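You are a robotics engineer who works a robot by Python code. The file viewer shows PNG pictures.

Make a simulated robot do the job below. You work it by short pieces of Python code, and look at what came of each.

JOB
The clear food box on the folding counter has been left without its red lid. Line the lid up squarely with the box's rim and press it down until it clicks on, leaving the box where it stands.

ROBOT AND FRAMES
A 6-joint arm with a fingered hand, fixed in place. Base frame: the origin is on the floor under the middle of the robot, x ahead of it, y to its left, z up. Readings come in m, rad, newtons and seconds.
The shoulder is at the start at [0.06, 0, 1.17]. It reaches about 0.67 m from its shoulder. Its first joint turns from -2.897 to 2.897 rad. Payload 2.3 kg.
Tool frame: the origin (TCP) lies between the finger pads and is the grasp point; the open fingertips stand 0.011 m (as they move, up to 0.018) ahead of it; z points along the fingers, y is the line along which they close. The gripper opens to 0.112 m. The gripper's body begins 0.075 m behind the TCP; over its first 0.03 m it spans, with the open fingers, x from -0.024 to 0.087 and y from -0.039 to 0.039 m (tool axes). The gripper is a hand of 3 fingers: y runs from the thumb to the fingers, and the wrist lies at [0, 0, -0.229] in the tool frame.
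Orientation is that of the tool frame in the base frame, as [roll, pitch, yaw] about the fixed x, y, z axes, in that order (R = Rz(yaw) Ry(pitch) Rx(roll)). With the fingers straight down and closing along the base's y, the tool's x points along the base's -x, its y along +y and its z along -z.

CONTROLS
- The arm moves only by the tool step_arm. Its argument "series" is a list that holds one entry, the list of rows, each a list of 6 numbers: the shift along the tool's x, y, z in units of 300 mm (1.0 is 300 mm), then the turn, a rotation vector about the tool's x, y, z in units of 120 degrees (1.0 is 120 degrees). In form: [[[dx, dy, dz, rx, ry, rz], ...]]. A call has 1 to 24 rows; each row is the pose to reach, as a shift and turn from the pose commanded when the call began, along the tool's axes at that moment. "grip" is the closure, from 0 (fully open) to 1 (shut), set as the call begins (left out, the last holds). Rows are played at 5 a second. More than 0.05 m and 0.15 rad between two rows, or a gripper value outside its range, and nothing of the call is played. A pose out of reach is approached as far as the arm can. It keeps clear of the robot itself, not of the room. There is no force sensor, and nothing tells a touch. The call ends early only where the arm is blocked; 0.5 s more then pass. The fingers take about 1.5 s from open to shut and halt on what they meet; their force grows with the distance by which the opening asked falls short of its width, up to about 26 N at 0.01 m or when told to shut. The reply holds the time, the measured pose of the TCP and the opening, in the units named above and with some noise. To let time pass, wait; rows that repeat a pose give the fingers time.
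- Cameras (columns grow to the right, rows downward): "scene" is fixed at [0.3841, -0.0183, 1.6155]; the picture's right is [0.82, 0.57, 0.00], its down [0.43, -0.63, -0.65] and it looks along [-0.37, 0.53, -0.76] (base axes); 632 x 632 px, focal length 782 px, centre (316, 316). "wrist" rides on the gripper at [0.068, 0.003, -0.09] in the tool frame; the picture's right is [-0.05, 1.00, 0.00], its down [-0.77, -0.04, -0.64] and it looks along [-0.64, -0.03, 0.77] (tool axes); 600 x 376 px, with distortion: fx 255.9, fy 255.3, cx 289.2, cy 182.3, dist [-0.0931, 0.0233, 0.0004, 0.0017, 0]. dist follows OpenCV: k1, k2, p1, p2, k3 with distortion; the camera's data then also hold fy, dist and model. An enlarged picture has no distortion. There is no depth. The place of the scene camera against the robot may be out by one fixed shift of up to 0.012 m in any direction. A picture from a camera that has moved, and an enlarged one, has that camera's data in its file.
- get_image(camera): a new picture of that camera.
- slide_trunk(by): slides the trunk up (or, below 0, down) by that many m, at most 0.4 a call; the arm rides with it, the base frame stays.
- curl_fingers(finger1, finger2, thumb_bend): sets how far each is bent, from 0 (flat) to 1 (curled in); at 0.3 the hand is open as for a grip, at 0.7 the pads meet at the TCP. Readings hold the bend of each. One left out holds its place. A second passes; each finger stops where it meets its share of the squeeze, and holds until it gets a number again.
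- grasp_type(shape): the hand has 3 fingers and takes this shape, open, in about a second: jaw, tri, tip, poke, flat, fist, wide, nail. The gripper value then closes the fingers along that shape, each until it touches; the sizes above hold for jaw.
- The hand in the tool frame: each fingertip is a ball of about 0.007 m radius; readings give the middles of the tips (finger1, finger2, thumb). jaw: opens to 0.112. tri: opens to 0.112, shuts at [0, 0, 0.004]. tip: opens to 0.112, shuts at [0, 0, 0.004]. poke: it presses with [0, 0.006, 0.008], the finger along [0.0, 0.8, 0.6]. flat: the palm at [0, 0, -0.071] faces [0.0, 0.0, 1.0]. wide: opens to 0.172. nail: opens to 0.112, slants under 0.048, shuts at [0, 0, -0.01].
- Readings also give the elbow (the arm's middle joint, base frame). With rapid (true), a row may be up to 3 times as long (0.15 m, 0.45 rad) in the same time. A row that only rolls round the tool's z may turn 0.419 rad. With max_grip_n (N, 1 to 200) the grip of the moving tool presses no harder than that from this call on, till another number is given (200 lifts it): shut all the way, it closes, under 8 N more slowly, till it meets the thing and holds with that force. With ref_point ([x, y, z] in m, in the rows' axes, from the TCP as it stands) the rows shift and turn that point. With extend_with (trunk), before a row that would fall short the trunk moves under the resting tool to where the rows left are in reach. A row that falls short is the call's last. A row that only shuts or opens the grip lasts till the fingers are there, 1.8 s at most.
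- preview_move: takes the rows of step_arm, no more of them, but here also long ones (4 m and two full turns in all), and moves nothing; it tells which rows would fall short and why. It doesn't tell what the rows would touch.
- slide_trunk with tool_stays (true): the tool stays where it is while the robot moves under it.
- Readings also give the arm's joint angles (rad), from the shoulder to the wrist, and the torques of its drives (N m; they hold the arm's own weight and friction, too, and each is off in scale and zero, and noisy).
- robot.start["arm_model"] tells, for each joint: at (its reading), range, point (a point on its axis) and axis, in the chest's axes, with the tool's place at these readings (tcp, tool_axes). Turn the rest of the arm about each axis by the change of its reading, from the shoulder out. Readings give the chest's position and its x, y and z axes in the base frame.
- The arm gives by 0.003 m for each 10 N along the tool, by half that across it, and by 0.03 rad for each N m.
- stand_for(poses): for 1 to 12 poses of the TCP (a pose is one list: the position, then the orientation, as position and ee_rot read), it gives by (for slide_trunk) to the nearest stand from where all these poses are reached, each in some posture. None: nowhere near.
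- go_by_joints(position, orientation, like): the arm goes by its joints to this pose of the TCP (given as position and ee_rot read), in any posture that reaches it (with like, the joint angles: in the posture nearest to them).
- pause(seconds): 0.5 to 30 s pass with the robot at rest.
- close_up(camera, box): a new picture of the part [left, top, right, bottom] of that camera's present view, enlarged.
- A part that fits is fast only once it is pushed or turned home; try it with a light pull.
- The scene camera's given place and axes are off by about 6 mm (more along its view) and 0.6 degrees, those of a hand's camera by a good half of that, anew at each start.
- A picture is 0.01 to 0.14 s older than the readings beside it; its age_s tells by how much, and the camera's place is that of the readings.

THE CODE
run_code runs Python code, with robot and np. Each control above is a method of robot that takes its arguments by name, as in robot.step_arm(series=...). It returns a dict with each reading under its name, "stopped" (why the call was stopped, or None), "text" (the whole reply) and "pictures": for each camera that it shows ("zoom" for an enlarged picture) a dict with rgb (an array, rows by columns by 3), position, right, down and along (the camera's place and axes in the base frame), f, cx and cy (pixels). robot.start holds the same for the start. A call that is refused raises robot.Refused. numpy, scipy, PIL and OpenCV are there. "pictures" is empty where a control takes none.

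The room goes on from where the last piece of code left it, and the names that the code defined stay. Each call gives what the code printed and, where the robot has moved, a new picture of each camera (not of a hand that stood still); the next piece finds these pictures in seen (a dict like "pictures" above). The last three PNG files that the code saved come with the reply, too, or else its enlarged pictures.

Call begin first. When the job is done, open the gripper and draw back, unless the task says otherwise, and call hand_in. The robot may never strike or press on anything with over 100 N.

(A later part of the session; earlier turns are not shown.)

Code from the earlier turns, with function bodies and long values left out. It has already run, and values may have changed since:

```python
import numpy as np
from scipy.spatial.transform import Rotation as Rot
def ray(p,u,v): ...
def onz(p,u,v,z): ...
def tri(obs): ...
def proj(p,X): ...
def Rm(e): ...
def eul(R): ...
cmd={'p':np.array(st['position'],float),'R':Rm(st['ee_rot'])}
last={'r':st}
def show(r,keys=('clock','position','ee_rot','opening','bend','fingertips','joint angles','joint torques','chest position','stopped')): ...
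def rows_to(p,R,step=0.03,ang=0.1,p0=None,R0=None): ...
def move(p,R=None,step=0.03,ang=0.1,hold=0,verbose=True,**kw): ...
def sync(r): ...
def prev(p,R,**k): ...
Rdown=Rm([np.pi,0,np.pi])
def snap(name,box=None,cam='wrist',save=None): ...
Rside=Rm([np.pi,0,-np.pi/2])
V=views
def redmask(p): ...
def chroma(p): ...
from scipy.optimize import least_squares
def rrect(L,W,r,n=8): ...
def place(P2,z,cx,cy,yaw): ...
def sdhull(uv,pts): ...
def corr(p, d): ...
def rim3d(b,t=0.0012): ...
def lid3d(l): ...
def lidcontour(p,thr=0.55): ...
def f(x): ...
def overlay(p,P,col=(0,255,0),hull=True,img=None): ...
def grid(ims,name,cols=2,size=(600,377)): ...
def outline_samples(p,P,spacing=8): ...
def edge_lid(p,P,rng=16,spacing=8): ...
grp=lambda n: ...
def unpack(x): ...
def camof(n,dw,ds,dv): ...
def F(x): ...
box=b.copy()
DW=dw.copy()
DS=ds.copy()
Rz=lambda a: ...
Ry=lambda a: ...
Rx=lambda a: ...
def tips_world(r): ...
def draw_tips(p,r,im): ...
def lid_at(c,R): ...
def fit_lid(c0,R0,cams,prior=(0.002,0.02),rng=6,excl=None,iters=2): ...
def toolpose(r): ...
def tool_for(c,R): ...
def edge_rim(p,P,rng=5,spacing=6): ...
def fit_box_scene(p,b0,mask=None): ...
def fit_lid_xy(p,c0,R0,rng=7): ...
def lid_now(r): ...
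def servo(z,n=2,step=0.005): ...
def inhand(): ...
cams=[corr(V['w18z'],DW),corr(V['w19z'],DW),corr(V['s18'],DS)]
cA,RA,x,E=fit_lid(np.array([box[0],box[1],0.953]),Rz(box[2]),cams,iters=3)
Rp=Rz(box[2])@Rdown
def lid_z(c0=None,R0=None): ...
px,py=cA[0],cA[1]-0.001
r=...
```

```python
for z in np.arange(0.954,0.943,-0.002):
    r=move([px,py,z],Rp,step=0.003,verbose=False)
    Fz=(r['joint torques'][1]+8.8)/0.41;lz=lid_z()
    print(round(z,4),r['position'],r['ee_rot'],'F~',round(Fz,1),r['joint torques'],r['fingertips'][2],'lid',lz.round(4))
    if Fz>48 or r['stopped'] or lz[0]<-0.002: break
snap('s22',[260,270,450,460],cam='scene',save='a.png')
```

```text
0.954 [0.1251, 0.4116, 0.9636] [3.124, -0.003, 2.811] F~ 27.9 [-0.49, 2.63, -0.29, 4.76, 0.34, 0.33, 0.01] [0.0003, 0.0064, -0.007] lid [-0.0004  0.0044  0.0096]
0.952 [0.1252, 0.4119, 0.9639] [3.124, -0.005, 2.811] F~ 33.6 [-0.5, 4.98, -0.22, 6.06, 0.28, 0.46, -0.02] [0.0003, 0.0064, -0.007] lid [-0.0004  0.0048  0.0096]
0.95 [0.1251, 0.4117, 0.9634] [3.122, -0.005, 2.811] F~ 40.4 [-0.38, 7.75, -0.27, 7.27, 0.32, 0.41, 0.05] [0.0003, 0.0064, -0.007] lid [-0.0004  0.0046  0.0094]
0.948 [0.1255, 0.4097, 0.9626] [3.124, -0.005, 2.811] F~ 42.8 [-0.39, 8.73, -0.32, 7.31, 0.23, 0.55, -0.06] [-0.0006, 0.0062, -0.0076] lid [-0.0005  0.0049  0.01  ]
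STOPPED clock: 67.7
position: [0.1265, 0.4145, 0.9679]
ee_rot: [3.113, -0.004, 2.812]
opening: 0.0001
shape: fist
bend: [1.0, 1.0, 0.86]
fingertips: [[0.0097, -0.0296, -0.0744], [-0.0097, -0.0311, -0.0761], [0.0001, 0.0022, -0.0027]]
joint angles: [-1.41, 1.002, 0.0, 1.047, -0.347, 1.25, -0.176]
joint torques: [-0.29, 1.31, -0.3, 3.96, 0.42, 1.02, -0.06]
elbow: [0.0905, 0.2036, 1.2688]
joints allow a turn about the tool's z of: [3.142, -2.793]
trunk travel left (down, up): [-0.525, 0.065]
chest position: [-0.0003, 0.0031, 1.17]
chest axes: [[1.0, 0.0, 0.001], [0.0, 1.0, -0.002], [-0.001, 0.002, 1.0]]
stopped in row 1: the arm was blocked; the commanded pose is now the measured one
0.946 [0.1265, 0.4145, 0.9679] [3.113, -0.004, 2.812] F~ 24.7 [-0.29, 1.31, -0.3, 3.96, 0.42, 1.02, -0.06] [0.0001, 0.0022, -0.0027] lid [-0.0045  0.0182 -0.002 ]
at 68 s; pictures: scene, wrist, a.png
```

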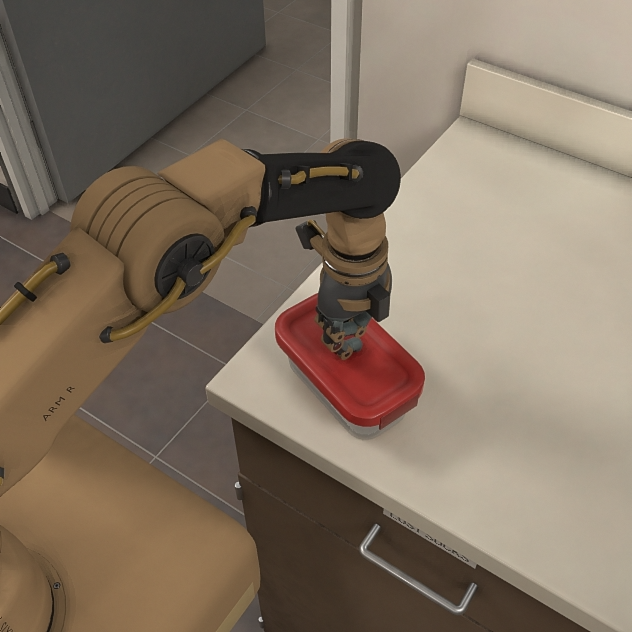

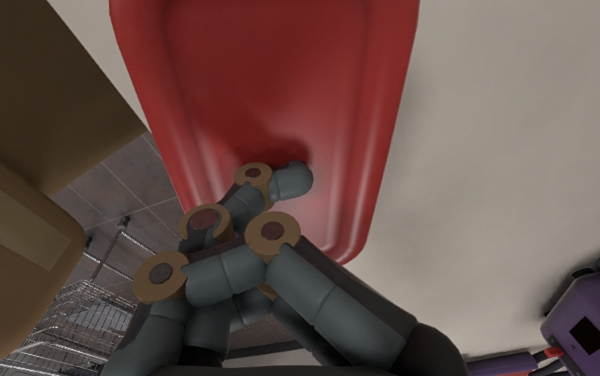

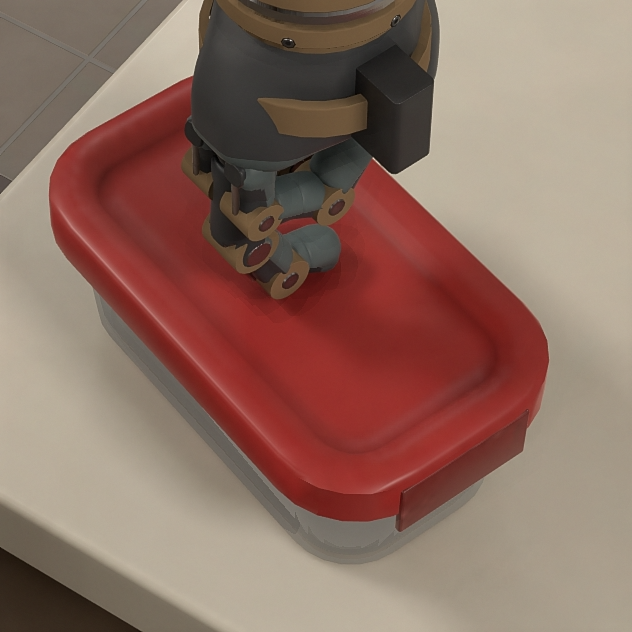

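```python
r=move(cmd['p']+[0,0,0.012],step=0.004)
r=move([px,py,1.04],Rp,step=0.015)
r=robot.grasp_type(shape='jaw');last['r']=r
r=move([0.06,0.40,1.06],Rdown)
snap('w23z',[190,40,430,240]);snap('s23',[260,270,450,460],cam='scene',save='a.png')
r=move([0.125,0.30,1.05],Rside,ang=0.14)
snap('w24z',[195,115,405,250],save='c.png')
cams=[corr(V['w23z'],DW),corr(V['w24z'],DW),corr(V['s23'],DS)]
cB,RB,x,E=fit_lid(cA+[-0.001,-0.002,0],RA,cams,prior=(0.005,0.03),iters=3,rng=9);print('lid',cB.round(4),eul(RB).round(4))
grid([overlay(p,lid_at(cB,RB)) for p in cams],'b.png')
```

```text
clock 68.8; position [0.1248, 0.4123, 0.9737]; ee_rot [3.121, -0.005, 2.81]; opening 0.0001; bend [1.0, 1.0, 0.34]; fingertips [[0.01, -0.03, -0.0761], [-0.0097, -0.0311, -0.0761], [-0.0003, -0.0044, 0.0033]]; joint angles [-1.41, 0.988, 0.0, 1.04, -0.356, 1.285, -0.188]; joint torques [-0.07, -7.2, -0.25, -1.93, 0.09, 0.11, 0.0]; chest position [-0.0004, 0.0036, 1.1702]; stopped None; 
  err mm [-1.7 -2.2 -6.2] rot [-0.007  0.004 -0.002]
clock 70.4; position [0.1229, 0.4064, 1.0337]; ee_rot [-3.131, -0.002, 2.802]; opening 0.0001; bend [1.0, 1.0, 0.91]; fingertips [[0.01, -0.03, -0.0761], [-0.0097, -0.0311, -0.0761], [-0.0005, 0.0064, -0.0049]]; joint angles [-1.412, 0.911, 0.0, 0.913, -0.464, 1.583, -0.288]; joint torques [0.37, -8.07, -0.24, -3.15, -0.02, 0.08, -0.05]; chest position [-0.0013, 0.0036, 1.1708]; stopped None; 
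  err mm [-1.2 -2.4 -6.3] rot [-0.009  0.005 -0.005]
clock 72.6; position [0.0598, 0.3983, 1.0544]; ee_rot [-3.127, -0.003, 3.139]; opening 0.0; bend [0.9, 0.9, 0.34]; fingertips [[0.0097, -0.028, -0.0154], [-0.0107, -0.0273, -0.0153], [-0.0003, -0.0097, 0.0096]]; joint angles [-1.567, 0.801, 0.0, 1.021, -0.466, 1.585, -0.473]; joint torques [-0.44, -8.45, -0.24, -2.82, 0.09, 0.01, -0.01]; chest position [-0.0016, 0.0035, 1.1708]; stopped None; 
  err mm [-0.2 -1.7 -5.6] rot [-0.015  0.003 -0.003]
clock 76.4; position [0.1231, 0.2984, 1.0453]; ee_rot [3.139, -0.008, -1.568]; opening 0.1118; bend [0.3, 0.3, 0.29]; fingertips [[0.0105, 0.0628, 0.0034], [-0.0098, 0.062, 0.0037], [-0.0005, -0.0636, 0.0045]]; joint angles [-1.353, 0.386, 0.0, 1.801, -0.304, 1.127, -2.098]; joint torques [-0.25, -5.42, -0.25, -2.95, -0.05, 0.1, 0.04]; chest position [-0.0013, 0.0031, 1.1708]; stopped None; 
  err mm [-1.9 -1.6 -4.7] rot [-0.008  0.003  0.003]
lid [0.1193 0.3985 0.953 ] [-0.008  -0.0046 -0.336 ]
at 76 s; pictures: scene, wrist, a.png, c.png, b.png
```

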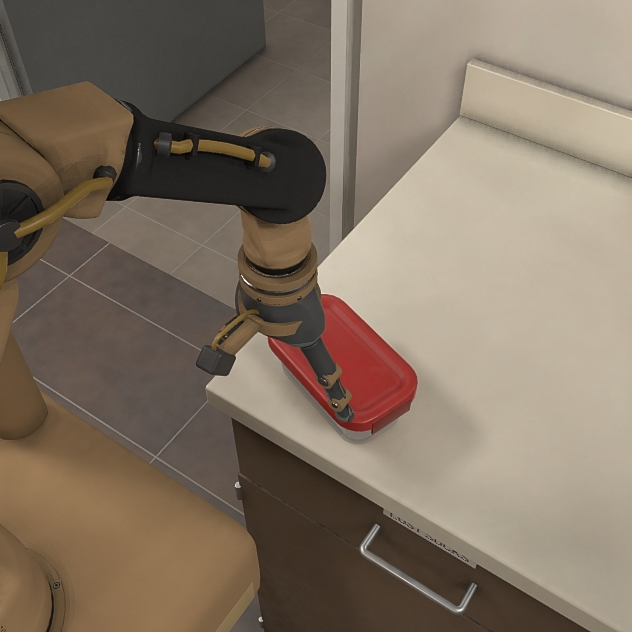

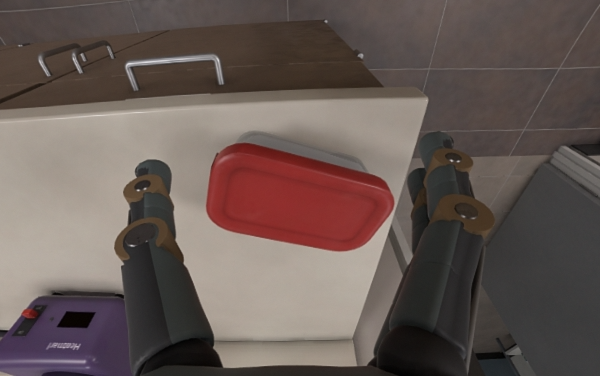

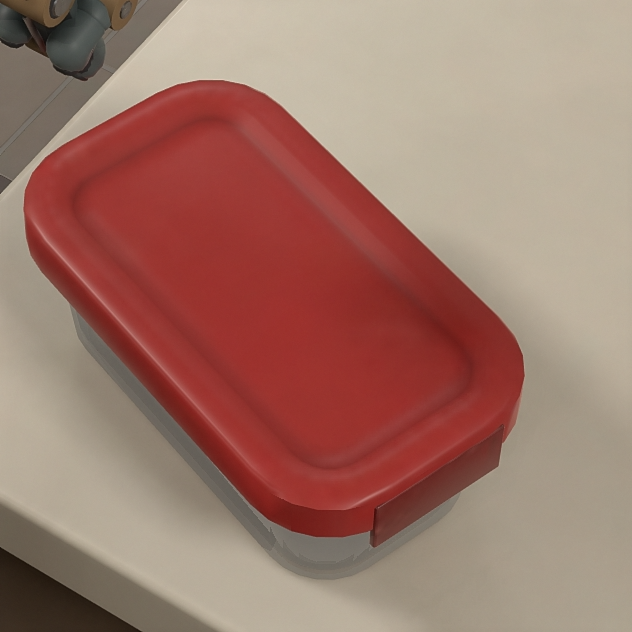

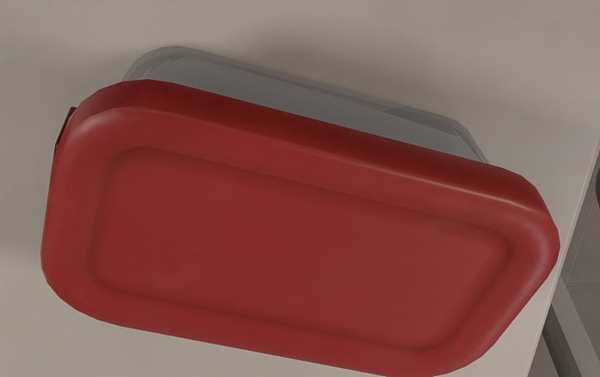

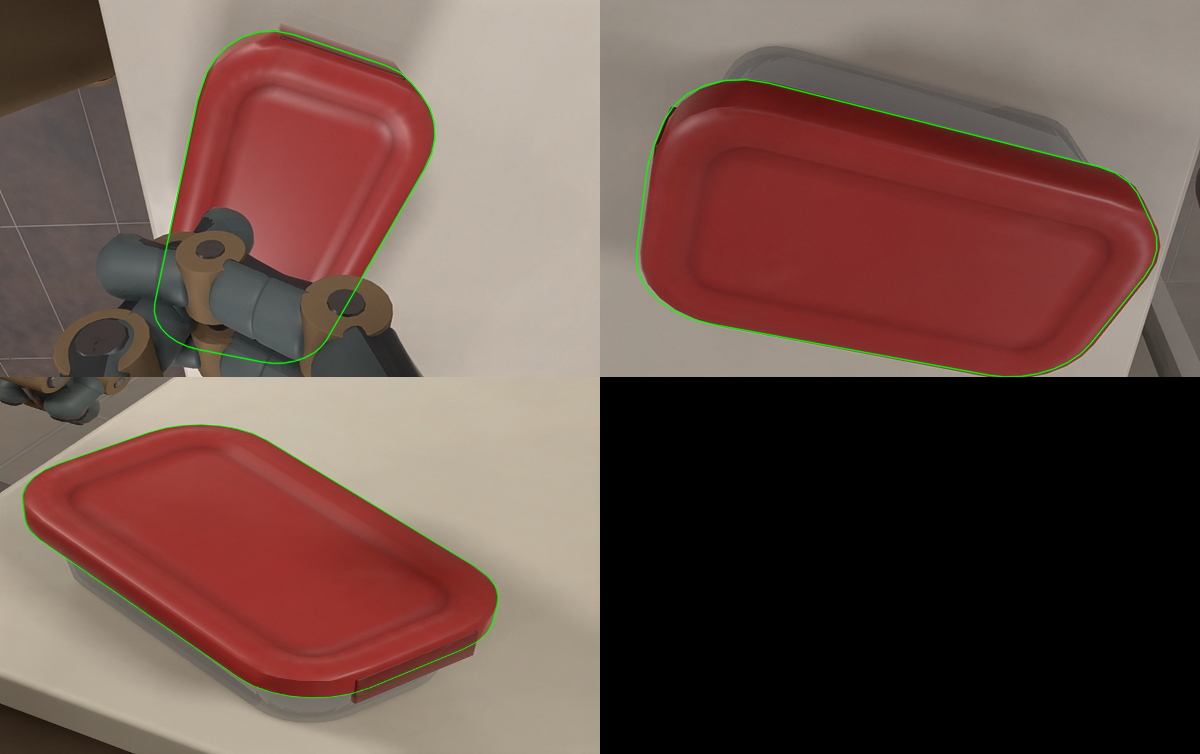

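```python
sync(last['r'])
def goto(p,R,step=0.02,ang=0.14,tol=0.0008,n=2,**kw):
    p=np.array(p,float)
    r=move(p,R,step=step,ang=ang,verbose=False,**kw)
    for i in range(n):
        tp,tR=toolpose(r);dp=p-tp;dR=R@tR.T
        if np.linalg.norm(dp)<tol and Rot.from_matrix(dR).magnitude()<0.005: break
        cmd['p']=0.3*cmd['p']+0.7*tp if False else cmd['p']-0.7*dp
        cmd['R']=Rot.from_rotvec(-0.7*Rot.from_matrix(dR).as_rotvec()).as_matrix()@cmd['R']
        r=move(p,R,step=step,ang=ang,verbose=False)
    show(r);return r
RpB=Rz(-0.337)@Rdown
r=goto([0.1193,0.3985,1.01],RpB)
p=corr(snap('w25'),DW);ps=corr(snap('s25',[260,270,450,460],cam='scene'),DS)
cB,RB,x,E=fit_lid(cB,RB,[p,ps],prior=(0.003,0.02),iters=3,rng=6);print('lid',cB.round(4),eul(RB).round(4))
r=goto([cB[0],cB[1],0.9625],RpB,step=0.012)
print(tips_world(r).round(4))
p=corr(snap('w26'),DW);ps=corr(snap('s26',[260,270,450,460],cam='scene'),DS)
grid([draw_tips(q,r,overlay(q,lid_at(cB,RB))) for q in (p,ps)],'a.png')
```

```text
clock 80.5; position [0.1193, 0.3985, 1.011]; ee_rot [3.141, -0.004, 2.803]; opening 0.1118; bend [0.3, 0.3, 0.28]; fingertips [[0.0105, 0.0628, 0.0034], [-0.0098, 0.062, 0.0037], [-0.0005, -0.0636, 0.0045]]; joint angles [-1.417, 0.866, 0.0, 1.108, -0.384, 1.375, -0.206]; joint torques [0.42, -8.42, -0.31, -2.6, 0.08, 0.01, -0.01]; chest position [-0.0012, 0.0035, 1.1708]; stopped None; 
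lid [0.1195 0.398  0.9535] [-0.0155 -0.0072 -0.3403]
clock 81.8; position [0.1192, 0.3979, 0.9632]; ee_rot [-3.141, -0.004, 2.803]; opening 0.1118; bend [0.3, 0.3, 0.28]; fingertips [[0.0105, 0.0628, 0.0034], [-0.0098, 0.062, 0.0037], [-0.0005, -0.0636, 0.0045]]; joint angles [-1.417, 0.956, 0.0, 1.162, -0.323, 1.197, -0.145]; joint torques [-0.33, -8.24, -0.29, -2.89, 0.01, 0.03, 0.04]; chest position [-0.0012, 0.0036, 1.1708]; stopped None; 
[[0.1301 0.4606 0.9598]
 [0.149  0.4531 0.9594]
 [0.0985 0.3377 0.9587]]
at 82 s; pictures: scene, wrist, a.png
```

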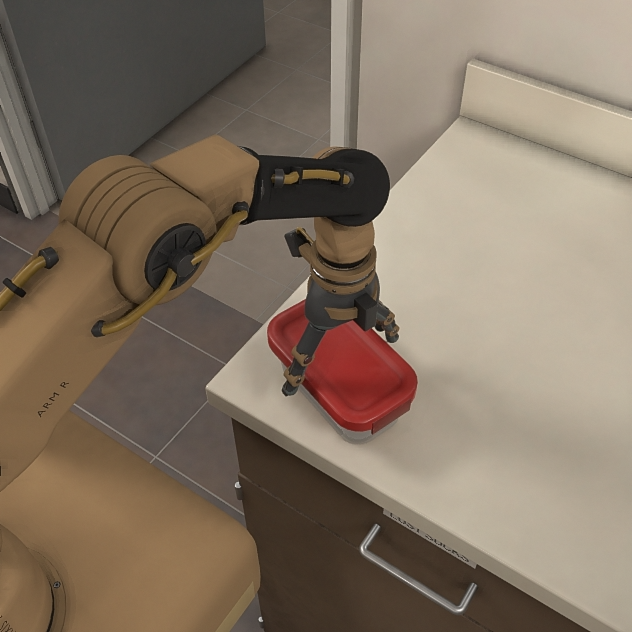

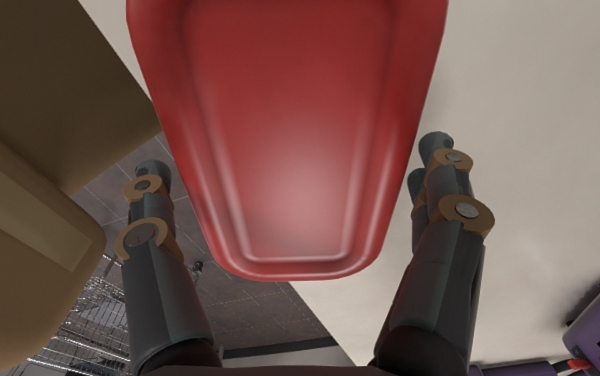

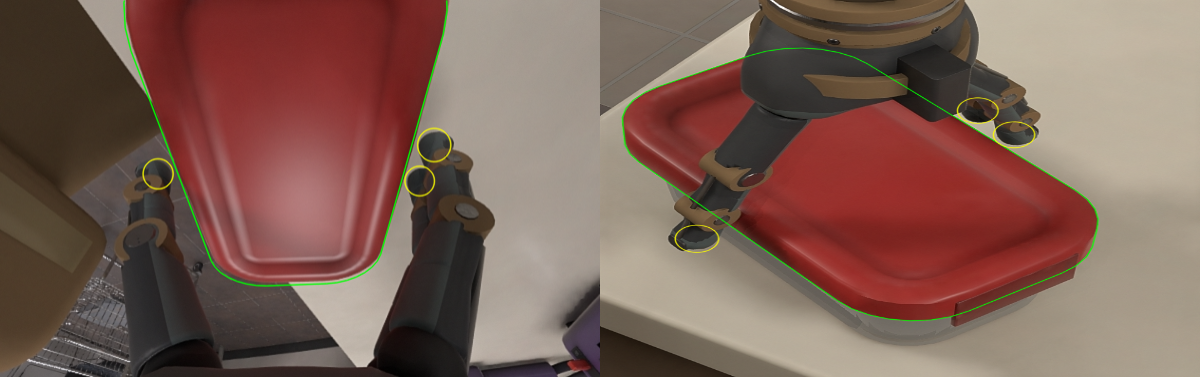

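```python
r=move(cmd['p']-[0,0,0.001],hold=2,grip=0.09)
r=move(cmd['p'],hold=5,grip=1.0,max_grip_n=10)
a=snap('s27',[260,270,450,460],cam='scene');r27=r;snap('w27')
pg=cmd['p'].copy()
r=move(pg+[0,0,0.008],step=0.002)
b_=snap('s28',[260,270,450,460],cam='scene');r28=r;snap('w28')
grid([a['rgb'],b_['rgb']],'a.png',size=(632,632))
```

```text
clock 82.8; position [0.1195, 0.3978, 0.9627]; ee_rot [-3.141, -0.004, 2.803]; opening 0.1031; bend [0.35, 0.35, 0.34]; fingertips [[0.0109, 0.0553, 0.0058], [-0.0097, 0.0556, 0.0063], [-0.0005, -0.0548, 0.0052]]; joint angles [-1.417, 0.956, 0.0, 1.166, -0.321, 1.194, -0.145]; joint torques [0.15, -8.38, -0.24, -2.67, 0.06, 0.0, 0.02]; chest position [-0.0012, 0.0036, 1.1708]; stopped None; 
  err mm [ 0.  -0.2  1.2] rot [ 0.001  0.004 -0.002]
clock 84.3; position [0.1186, 0.3981, 0.9613]; ee_rot [-3.141, -0.004, 2.803]; opening 0.0959; bend [0.36, 0.36, 0.37]; fingertips [[0.0103, 0.054, 0.0044], [-0.0101, 0.0542, 0.0043], [0.0004, -0.0532, 0.0034]]; joint angles [-1.417, 0.956, 0.0, 1.166, -0.321, 1.192, -0.145]; joint torques [0.17, -9.01, -0.24, -2.99, 0.03, 0.03, -0.01]; chest position [-0.0012, 0.0037, 1.1708]; stopped None; 
  err mm [-0.9  0.1 -0.2] rot [ 0.001  0.004 -0.002]
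clock 85.4; position [0.119, 0.3992, 0.9698]; ee_rot [-3.141, -0.004, 2.803]; opening 0.0959; bend [0.36, 0.36, 0.37]; fingertips [[0.0103, 0.054, 0.0044], [-0.0101, 0.0542, 0.0043], [0.0004, -0.0532, 0.0034]]; joint angles [-1.417, 0.941, 0.0, 1.161, -0.33, 1.218, -0.154]; joint torques [-0.05, -8.58, -0.23, -3.38, 0.01, 0.08, 0.0]; chest position [-0.0012, 0.0037, 1.1708]; stopped None; 
  err mm [-0.5  1.2  0.3] rot [ 0.001  0.004 -0.002]
at 85 s; pictures: scene, wrist, a.png
```

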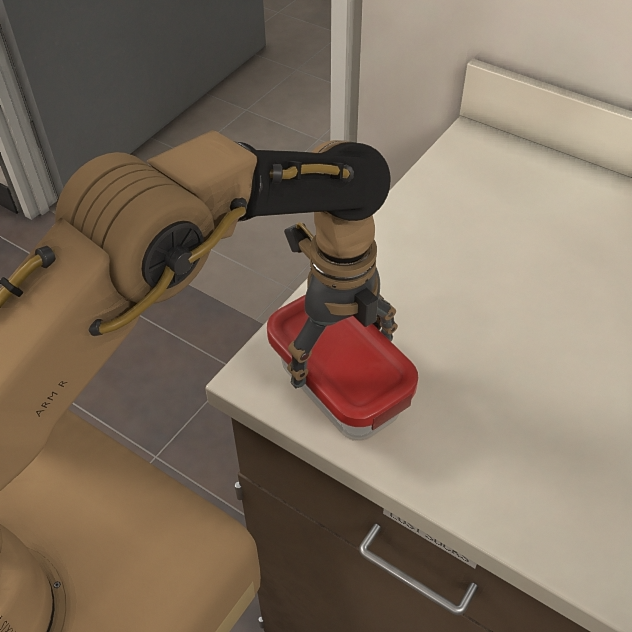

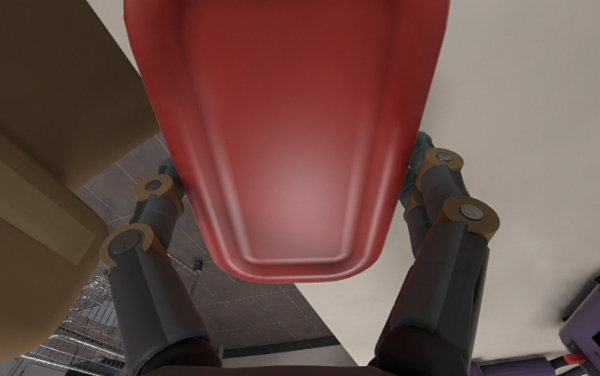

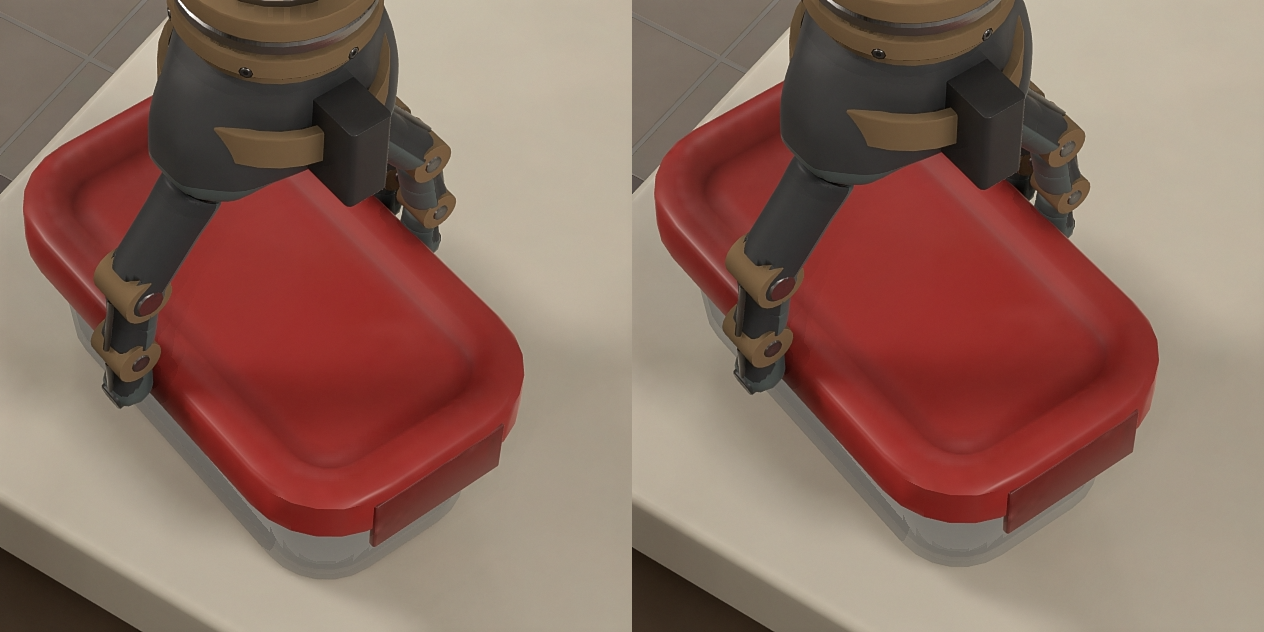

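```python
sh=np.array([0.1238-cB[0],0.4094-cB[1],0]);print(sh)
r=move(pg+sh+[0,0,0.008],step=0.003,hold=3)
a=snap('s29',[260,270,450,460],cam='scene')
for dz in [0.003,0.001,0.0,-0.001,-0.002]:
    r=move(pg+sh+[0,0,dz],step=0.002,verbose=False);print(dz,r['position'],r['joint torques'])
    if r['joint torques'][1]>-7.8: break
b_=snap('s30',[260,270,450,460],cam='scene')
grid([a['rgb'],b_['rgb'],V['s21']['rgb'],V['s15']['rgb']],'a.png',size=(632,632))
```

```text
[0.00434329 0.01139455 0.        ]
clock 87.1; position [0.1241, 0.4102, 0.9689]; ee_rot [-3.141, -0.004, 2.803]; opening 0.0959; bend [0.36, 0.36, 0.37]; fingertips [[0.0103, 0.054, 0.0044], [-0.0101, 0.0542, 0.0043], [0.0004, -0.0532, 0.0034]]; joint angles [-1.41, 1.009, 0.0, 1.023, -0.36, 1.307, -0.188]; joint torques [0.27, -9.41, -0.22, -3.19, 0.04, 0.02, 0.0]; chest position [-0.0012, 0.0037, 1.1708]; stopped None; 
  err mm [ 0.3  0.8 -0.6] rot [ 0.001  0.004 -0.002]
0.003 [0.123, 0.4105, 0.9648] [0.34, -9.45, -0.3, -2.77, 0.08, -0.02, 0.0]
0.001 [0.1231, 0.4097, 0.9628] [0.03, -9.55, -0.28, -2.86, 0.04, 0.03, 0.03]
0.0 [0.1229, 0.4101, 0.9623] [0.29, -8.88, -0.31, -3.28, 0.04, 0.02, 0.0]
-0.001 [0.1241, 0.4109, 0.9612] [-0.07, -7.76, -0.32, -2.21, 0.13, 0.0, 0.03]
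at 89 s; pictures: scene, wrist, a.png
```

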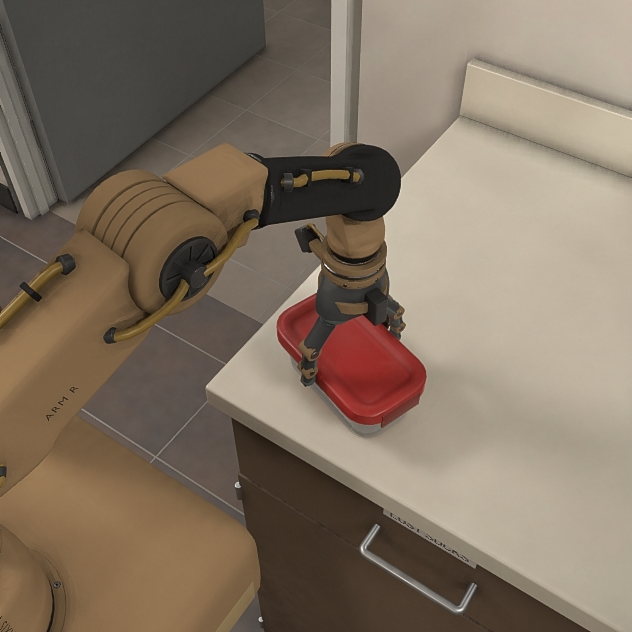

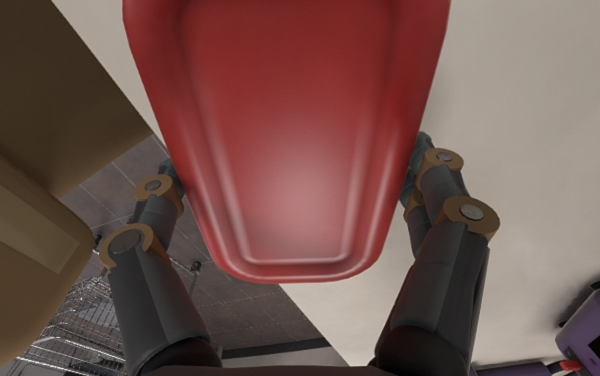

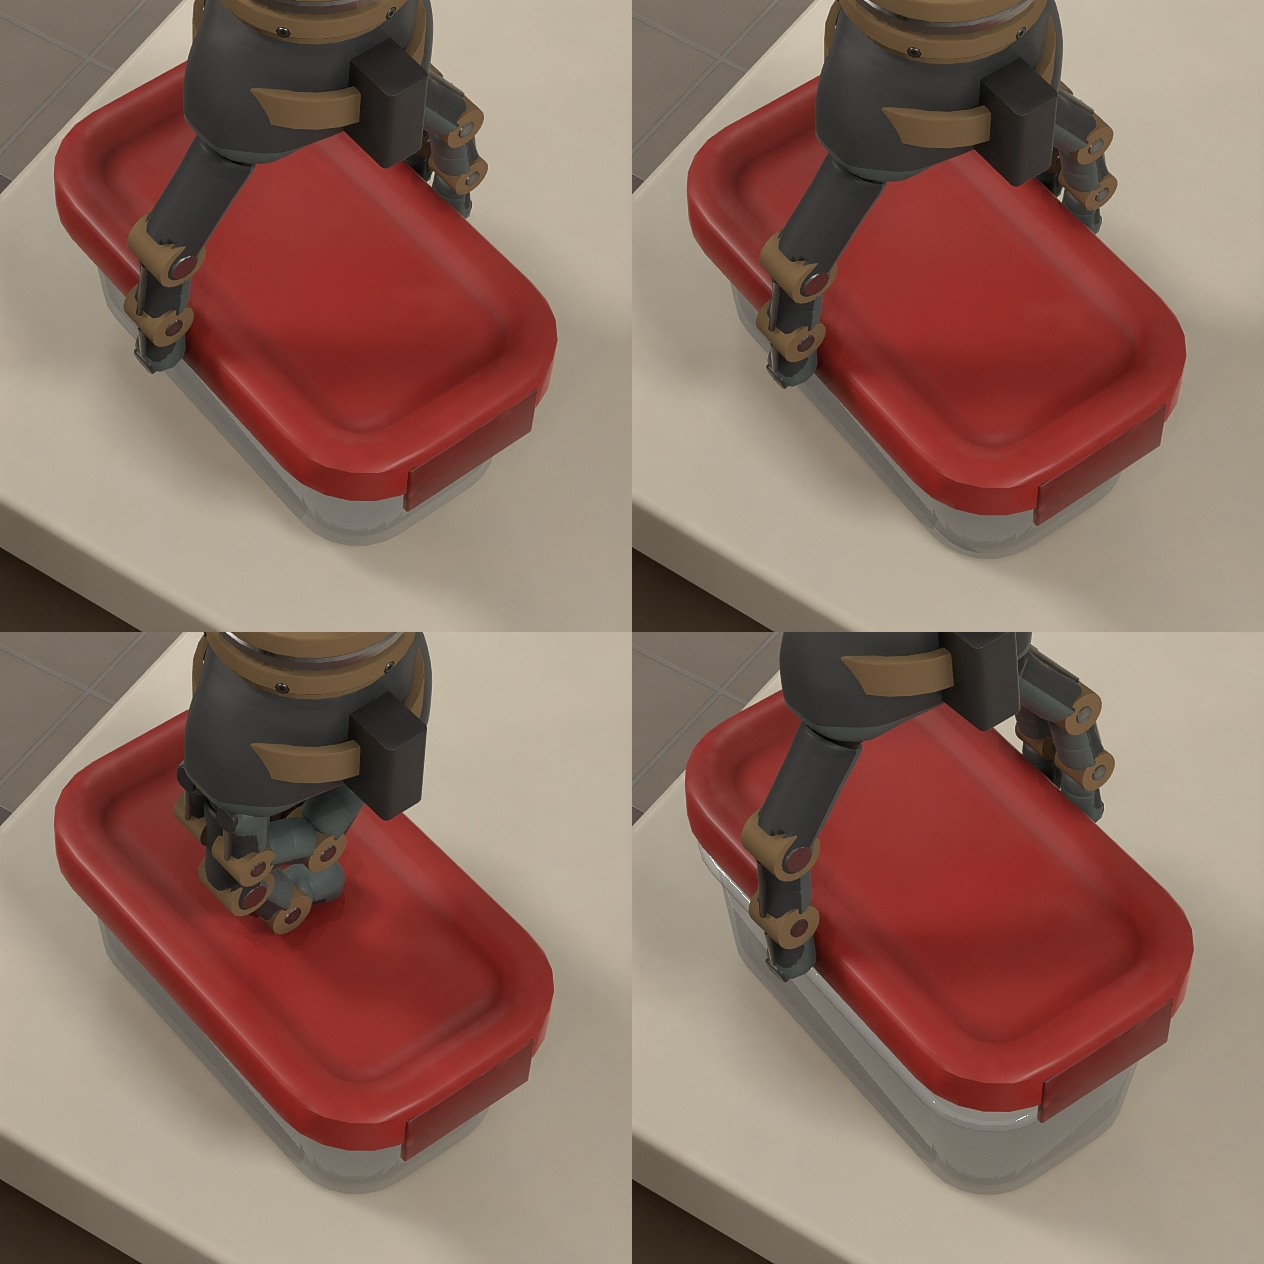

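```python
r=move(cmd['p'],hold=6,grip=0.0)
r=move(cmd['p']+[0,0,0.06],step=0.012)
r=move([0.06,0.40,1.06],Rdown)
snap('w31z',[190,40,430,240])
r=move([0.125,0.28,1.04],Rside,ang=0.14)
snap('w32z',[185,125,415,270])
r=move([0.0,0.25,1.17],Rdown,ang=0.14)
r=robot.pause(seconds=2)
snap('s33',[260,270,450,460],cam='scene',save='a.png')
cams=[corr(V['w31z'],DW),corr(V['w32z'],DW),corr(V['s33'],DS)]
cC,RC,x,E=fit_lid(cA,RA,cams,prior=(0.005,0.03),iters=3,rng=7);print('lid',cC.round(4),eul(RC).round(4),'box at start',box[:3].round(4))
grid([V['w31z']['rgb'],V['w32z']['rgb']],'b.png')
```

```text
clock 91.8; position [0.1241, 0.4109, 0.9609]; ee_rot [-3.141, -0.004, 2.803]; opening 0.1119; bend [0.3, 0.3, 0.26]; fingertips [[0.0096, 0.0635, 0.0042], [-0.0094, 0.0615, 0.0047], [0.0004, -0.0643, 0.0038]]; joint angles [-1.412, 1.028, 0.0, 1.025, -0.349, 1.278, -0.176]; joint torques [0.2, -8.57, -0.31, -2.81, 0.03, 0.03, -0.02]; chest position [-0.0012, 0.0036, 1.1708]; stopped None; 
  err mm [0.3 1.5 0.4] rot [ 0.001  0.004 -0.002]
clock 93.2; position [0.1232, 0.4103, 1.0221]; ee_rot [3.141, -0.004, 2.803]; opening 0.1119; bend [0.3, 0.29, 0.25]; fingertips [[0.0096, 0.0635, 0.0042], [-0.0102, 0.0623, 0.0054], [0.0004, -0.0643, 0.0038]]; joint angles [-1.41, 0.929, 0.0, 0.932, -0.438, 1.52, -0.265]; joint torques [-0.12, -8.14, -0.32, -3.3, -0.01, 0.07, -0.02]; chest position [-0.0012, 0.0035, 1.1708]; stopped None; 
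  err mm [-0.6  0.9  1.6] rot [ 0.002  0.004 -0.002]
clock 94.4; position [0.0595, 0.3993, 1.0622]; ee_rot [3.136, -0.002, 3.139]; opening 0.1119; bend [0.3, 0.29, 0.25]; fingertips [[0.0096, 0.0635, 0.0042], [-0.0102, 0.0623, 0.0054], [0.0004, -0.0643, 0.0038]]; joint angles [-1.567, 0.789, 0.0, 1.012, -0.471, 1.592, -0.475]; joint torques [0.69, -7.64, -0.32, -3.19, 0.11, 0.06, -0.04]; chest position [-0.0017, 0.0034, 1.1708]; stopped None; 
  err mm [-0.5 -0.7  2.2] rot [ 0.006  0.002 -0.003]
clock 97.4; position [0.1238, 0.2816, 1.0396]; ee_rot [3.139, 0.007, -1.568]; opening 0.1119; bend [0.3, 0.29, 0.25]; fingertips [[0.0096, 0.0635, 0.0042], [-0.0102, 0.0623, 0.0054], [0.0004, -0.0643, 0.0038]]; joint angles [-1.335, 0.318, 0.0, 1.927, -0.271, 1.038, -2.093]; joint torques [-0.29, -4.95, -0.21, -2.86, -0.05, 0.08, 0.04]; chest position [-0.0008, 0.0013, 1.1702]; stopped None; 
  err mm [-1.2  1.6 -0.4] rot [0.007 0.003 0.003]
clock 100.2; position [0.0, 0.2504, 1.1719]; ee_rot [3.138, 0.003, -3.142]; opening 0.1119; bend [0.3, 0.29, 0.25]; fingertips [[0.0096, 0.0635, 0.0042], [-0.0102, 0.0623, 0.0054], [0.0004, -0.0643, 0.0038]]; joint angles [-1.806, 0.044, 0.0, 1.658, -0.532, 1.726, -0.291]; joint torques [0.63, -4.56, -0.27, -2.94, 0.09, 0.05, -0.04]; chest position [-0.0012, 0.0011, 1.1702]; stopped None; 
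  err mm [0.  0.4 1.9] rot [ 0.004 -0.003 -0.   ]
lid [0.1231 0.4103 0.953 ] [-0.011  -0.006  -0.3418] box at start [ 0.1236  0.4094 -0.3345]
at 102 s; pictures: scene, wrist, a.png, b.png
```

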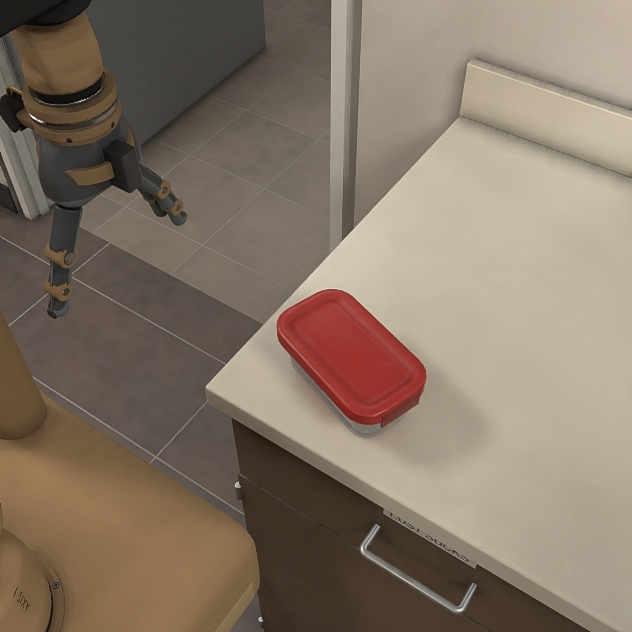

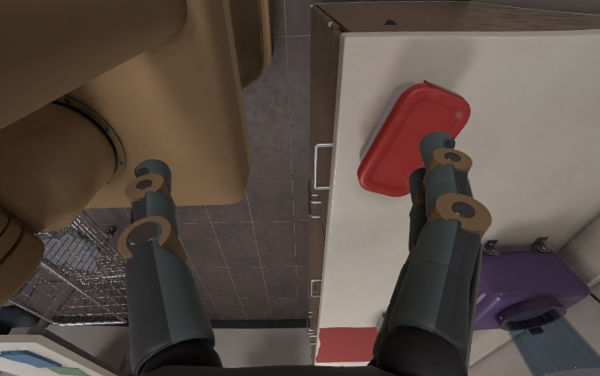

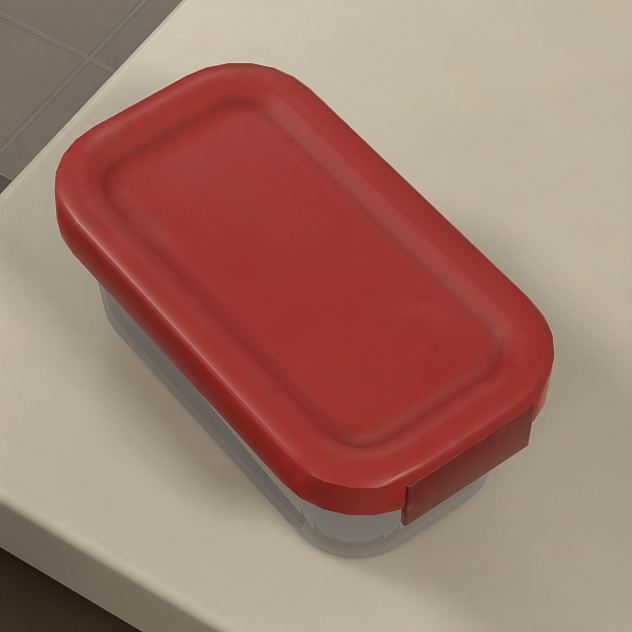

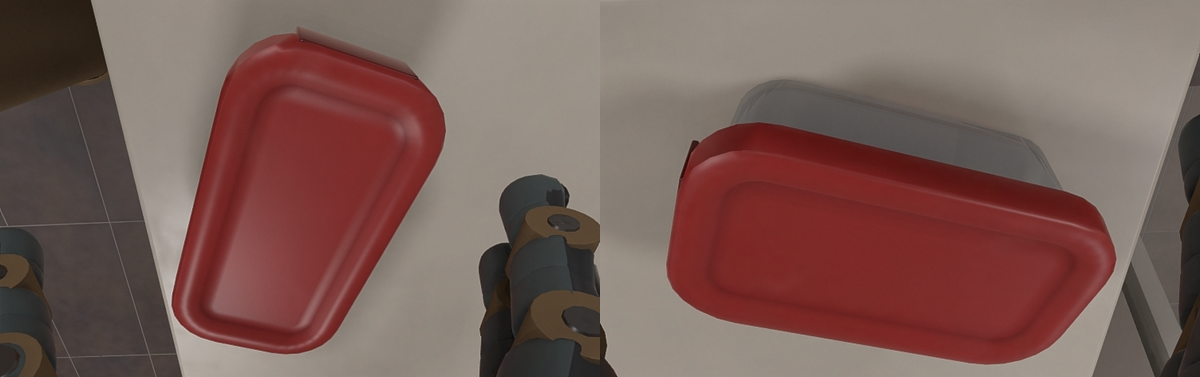

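Request:
hand_in()

```text
Handed in.
```

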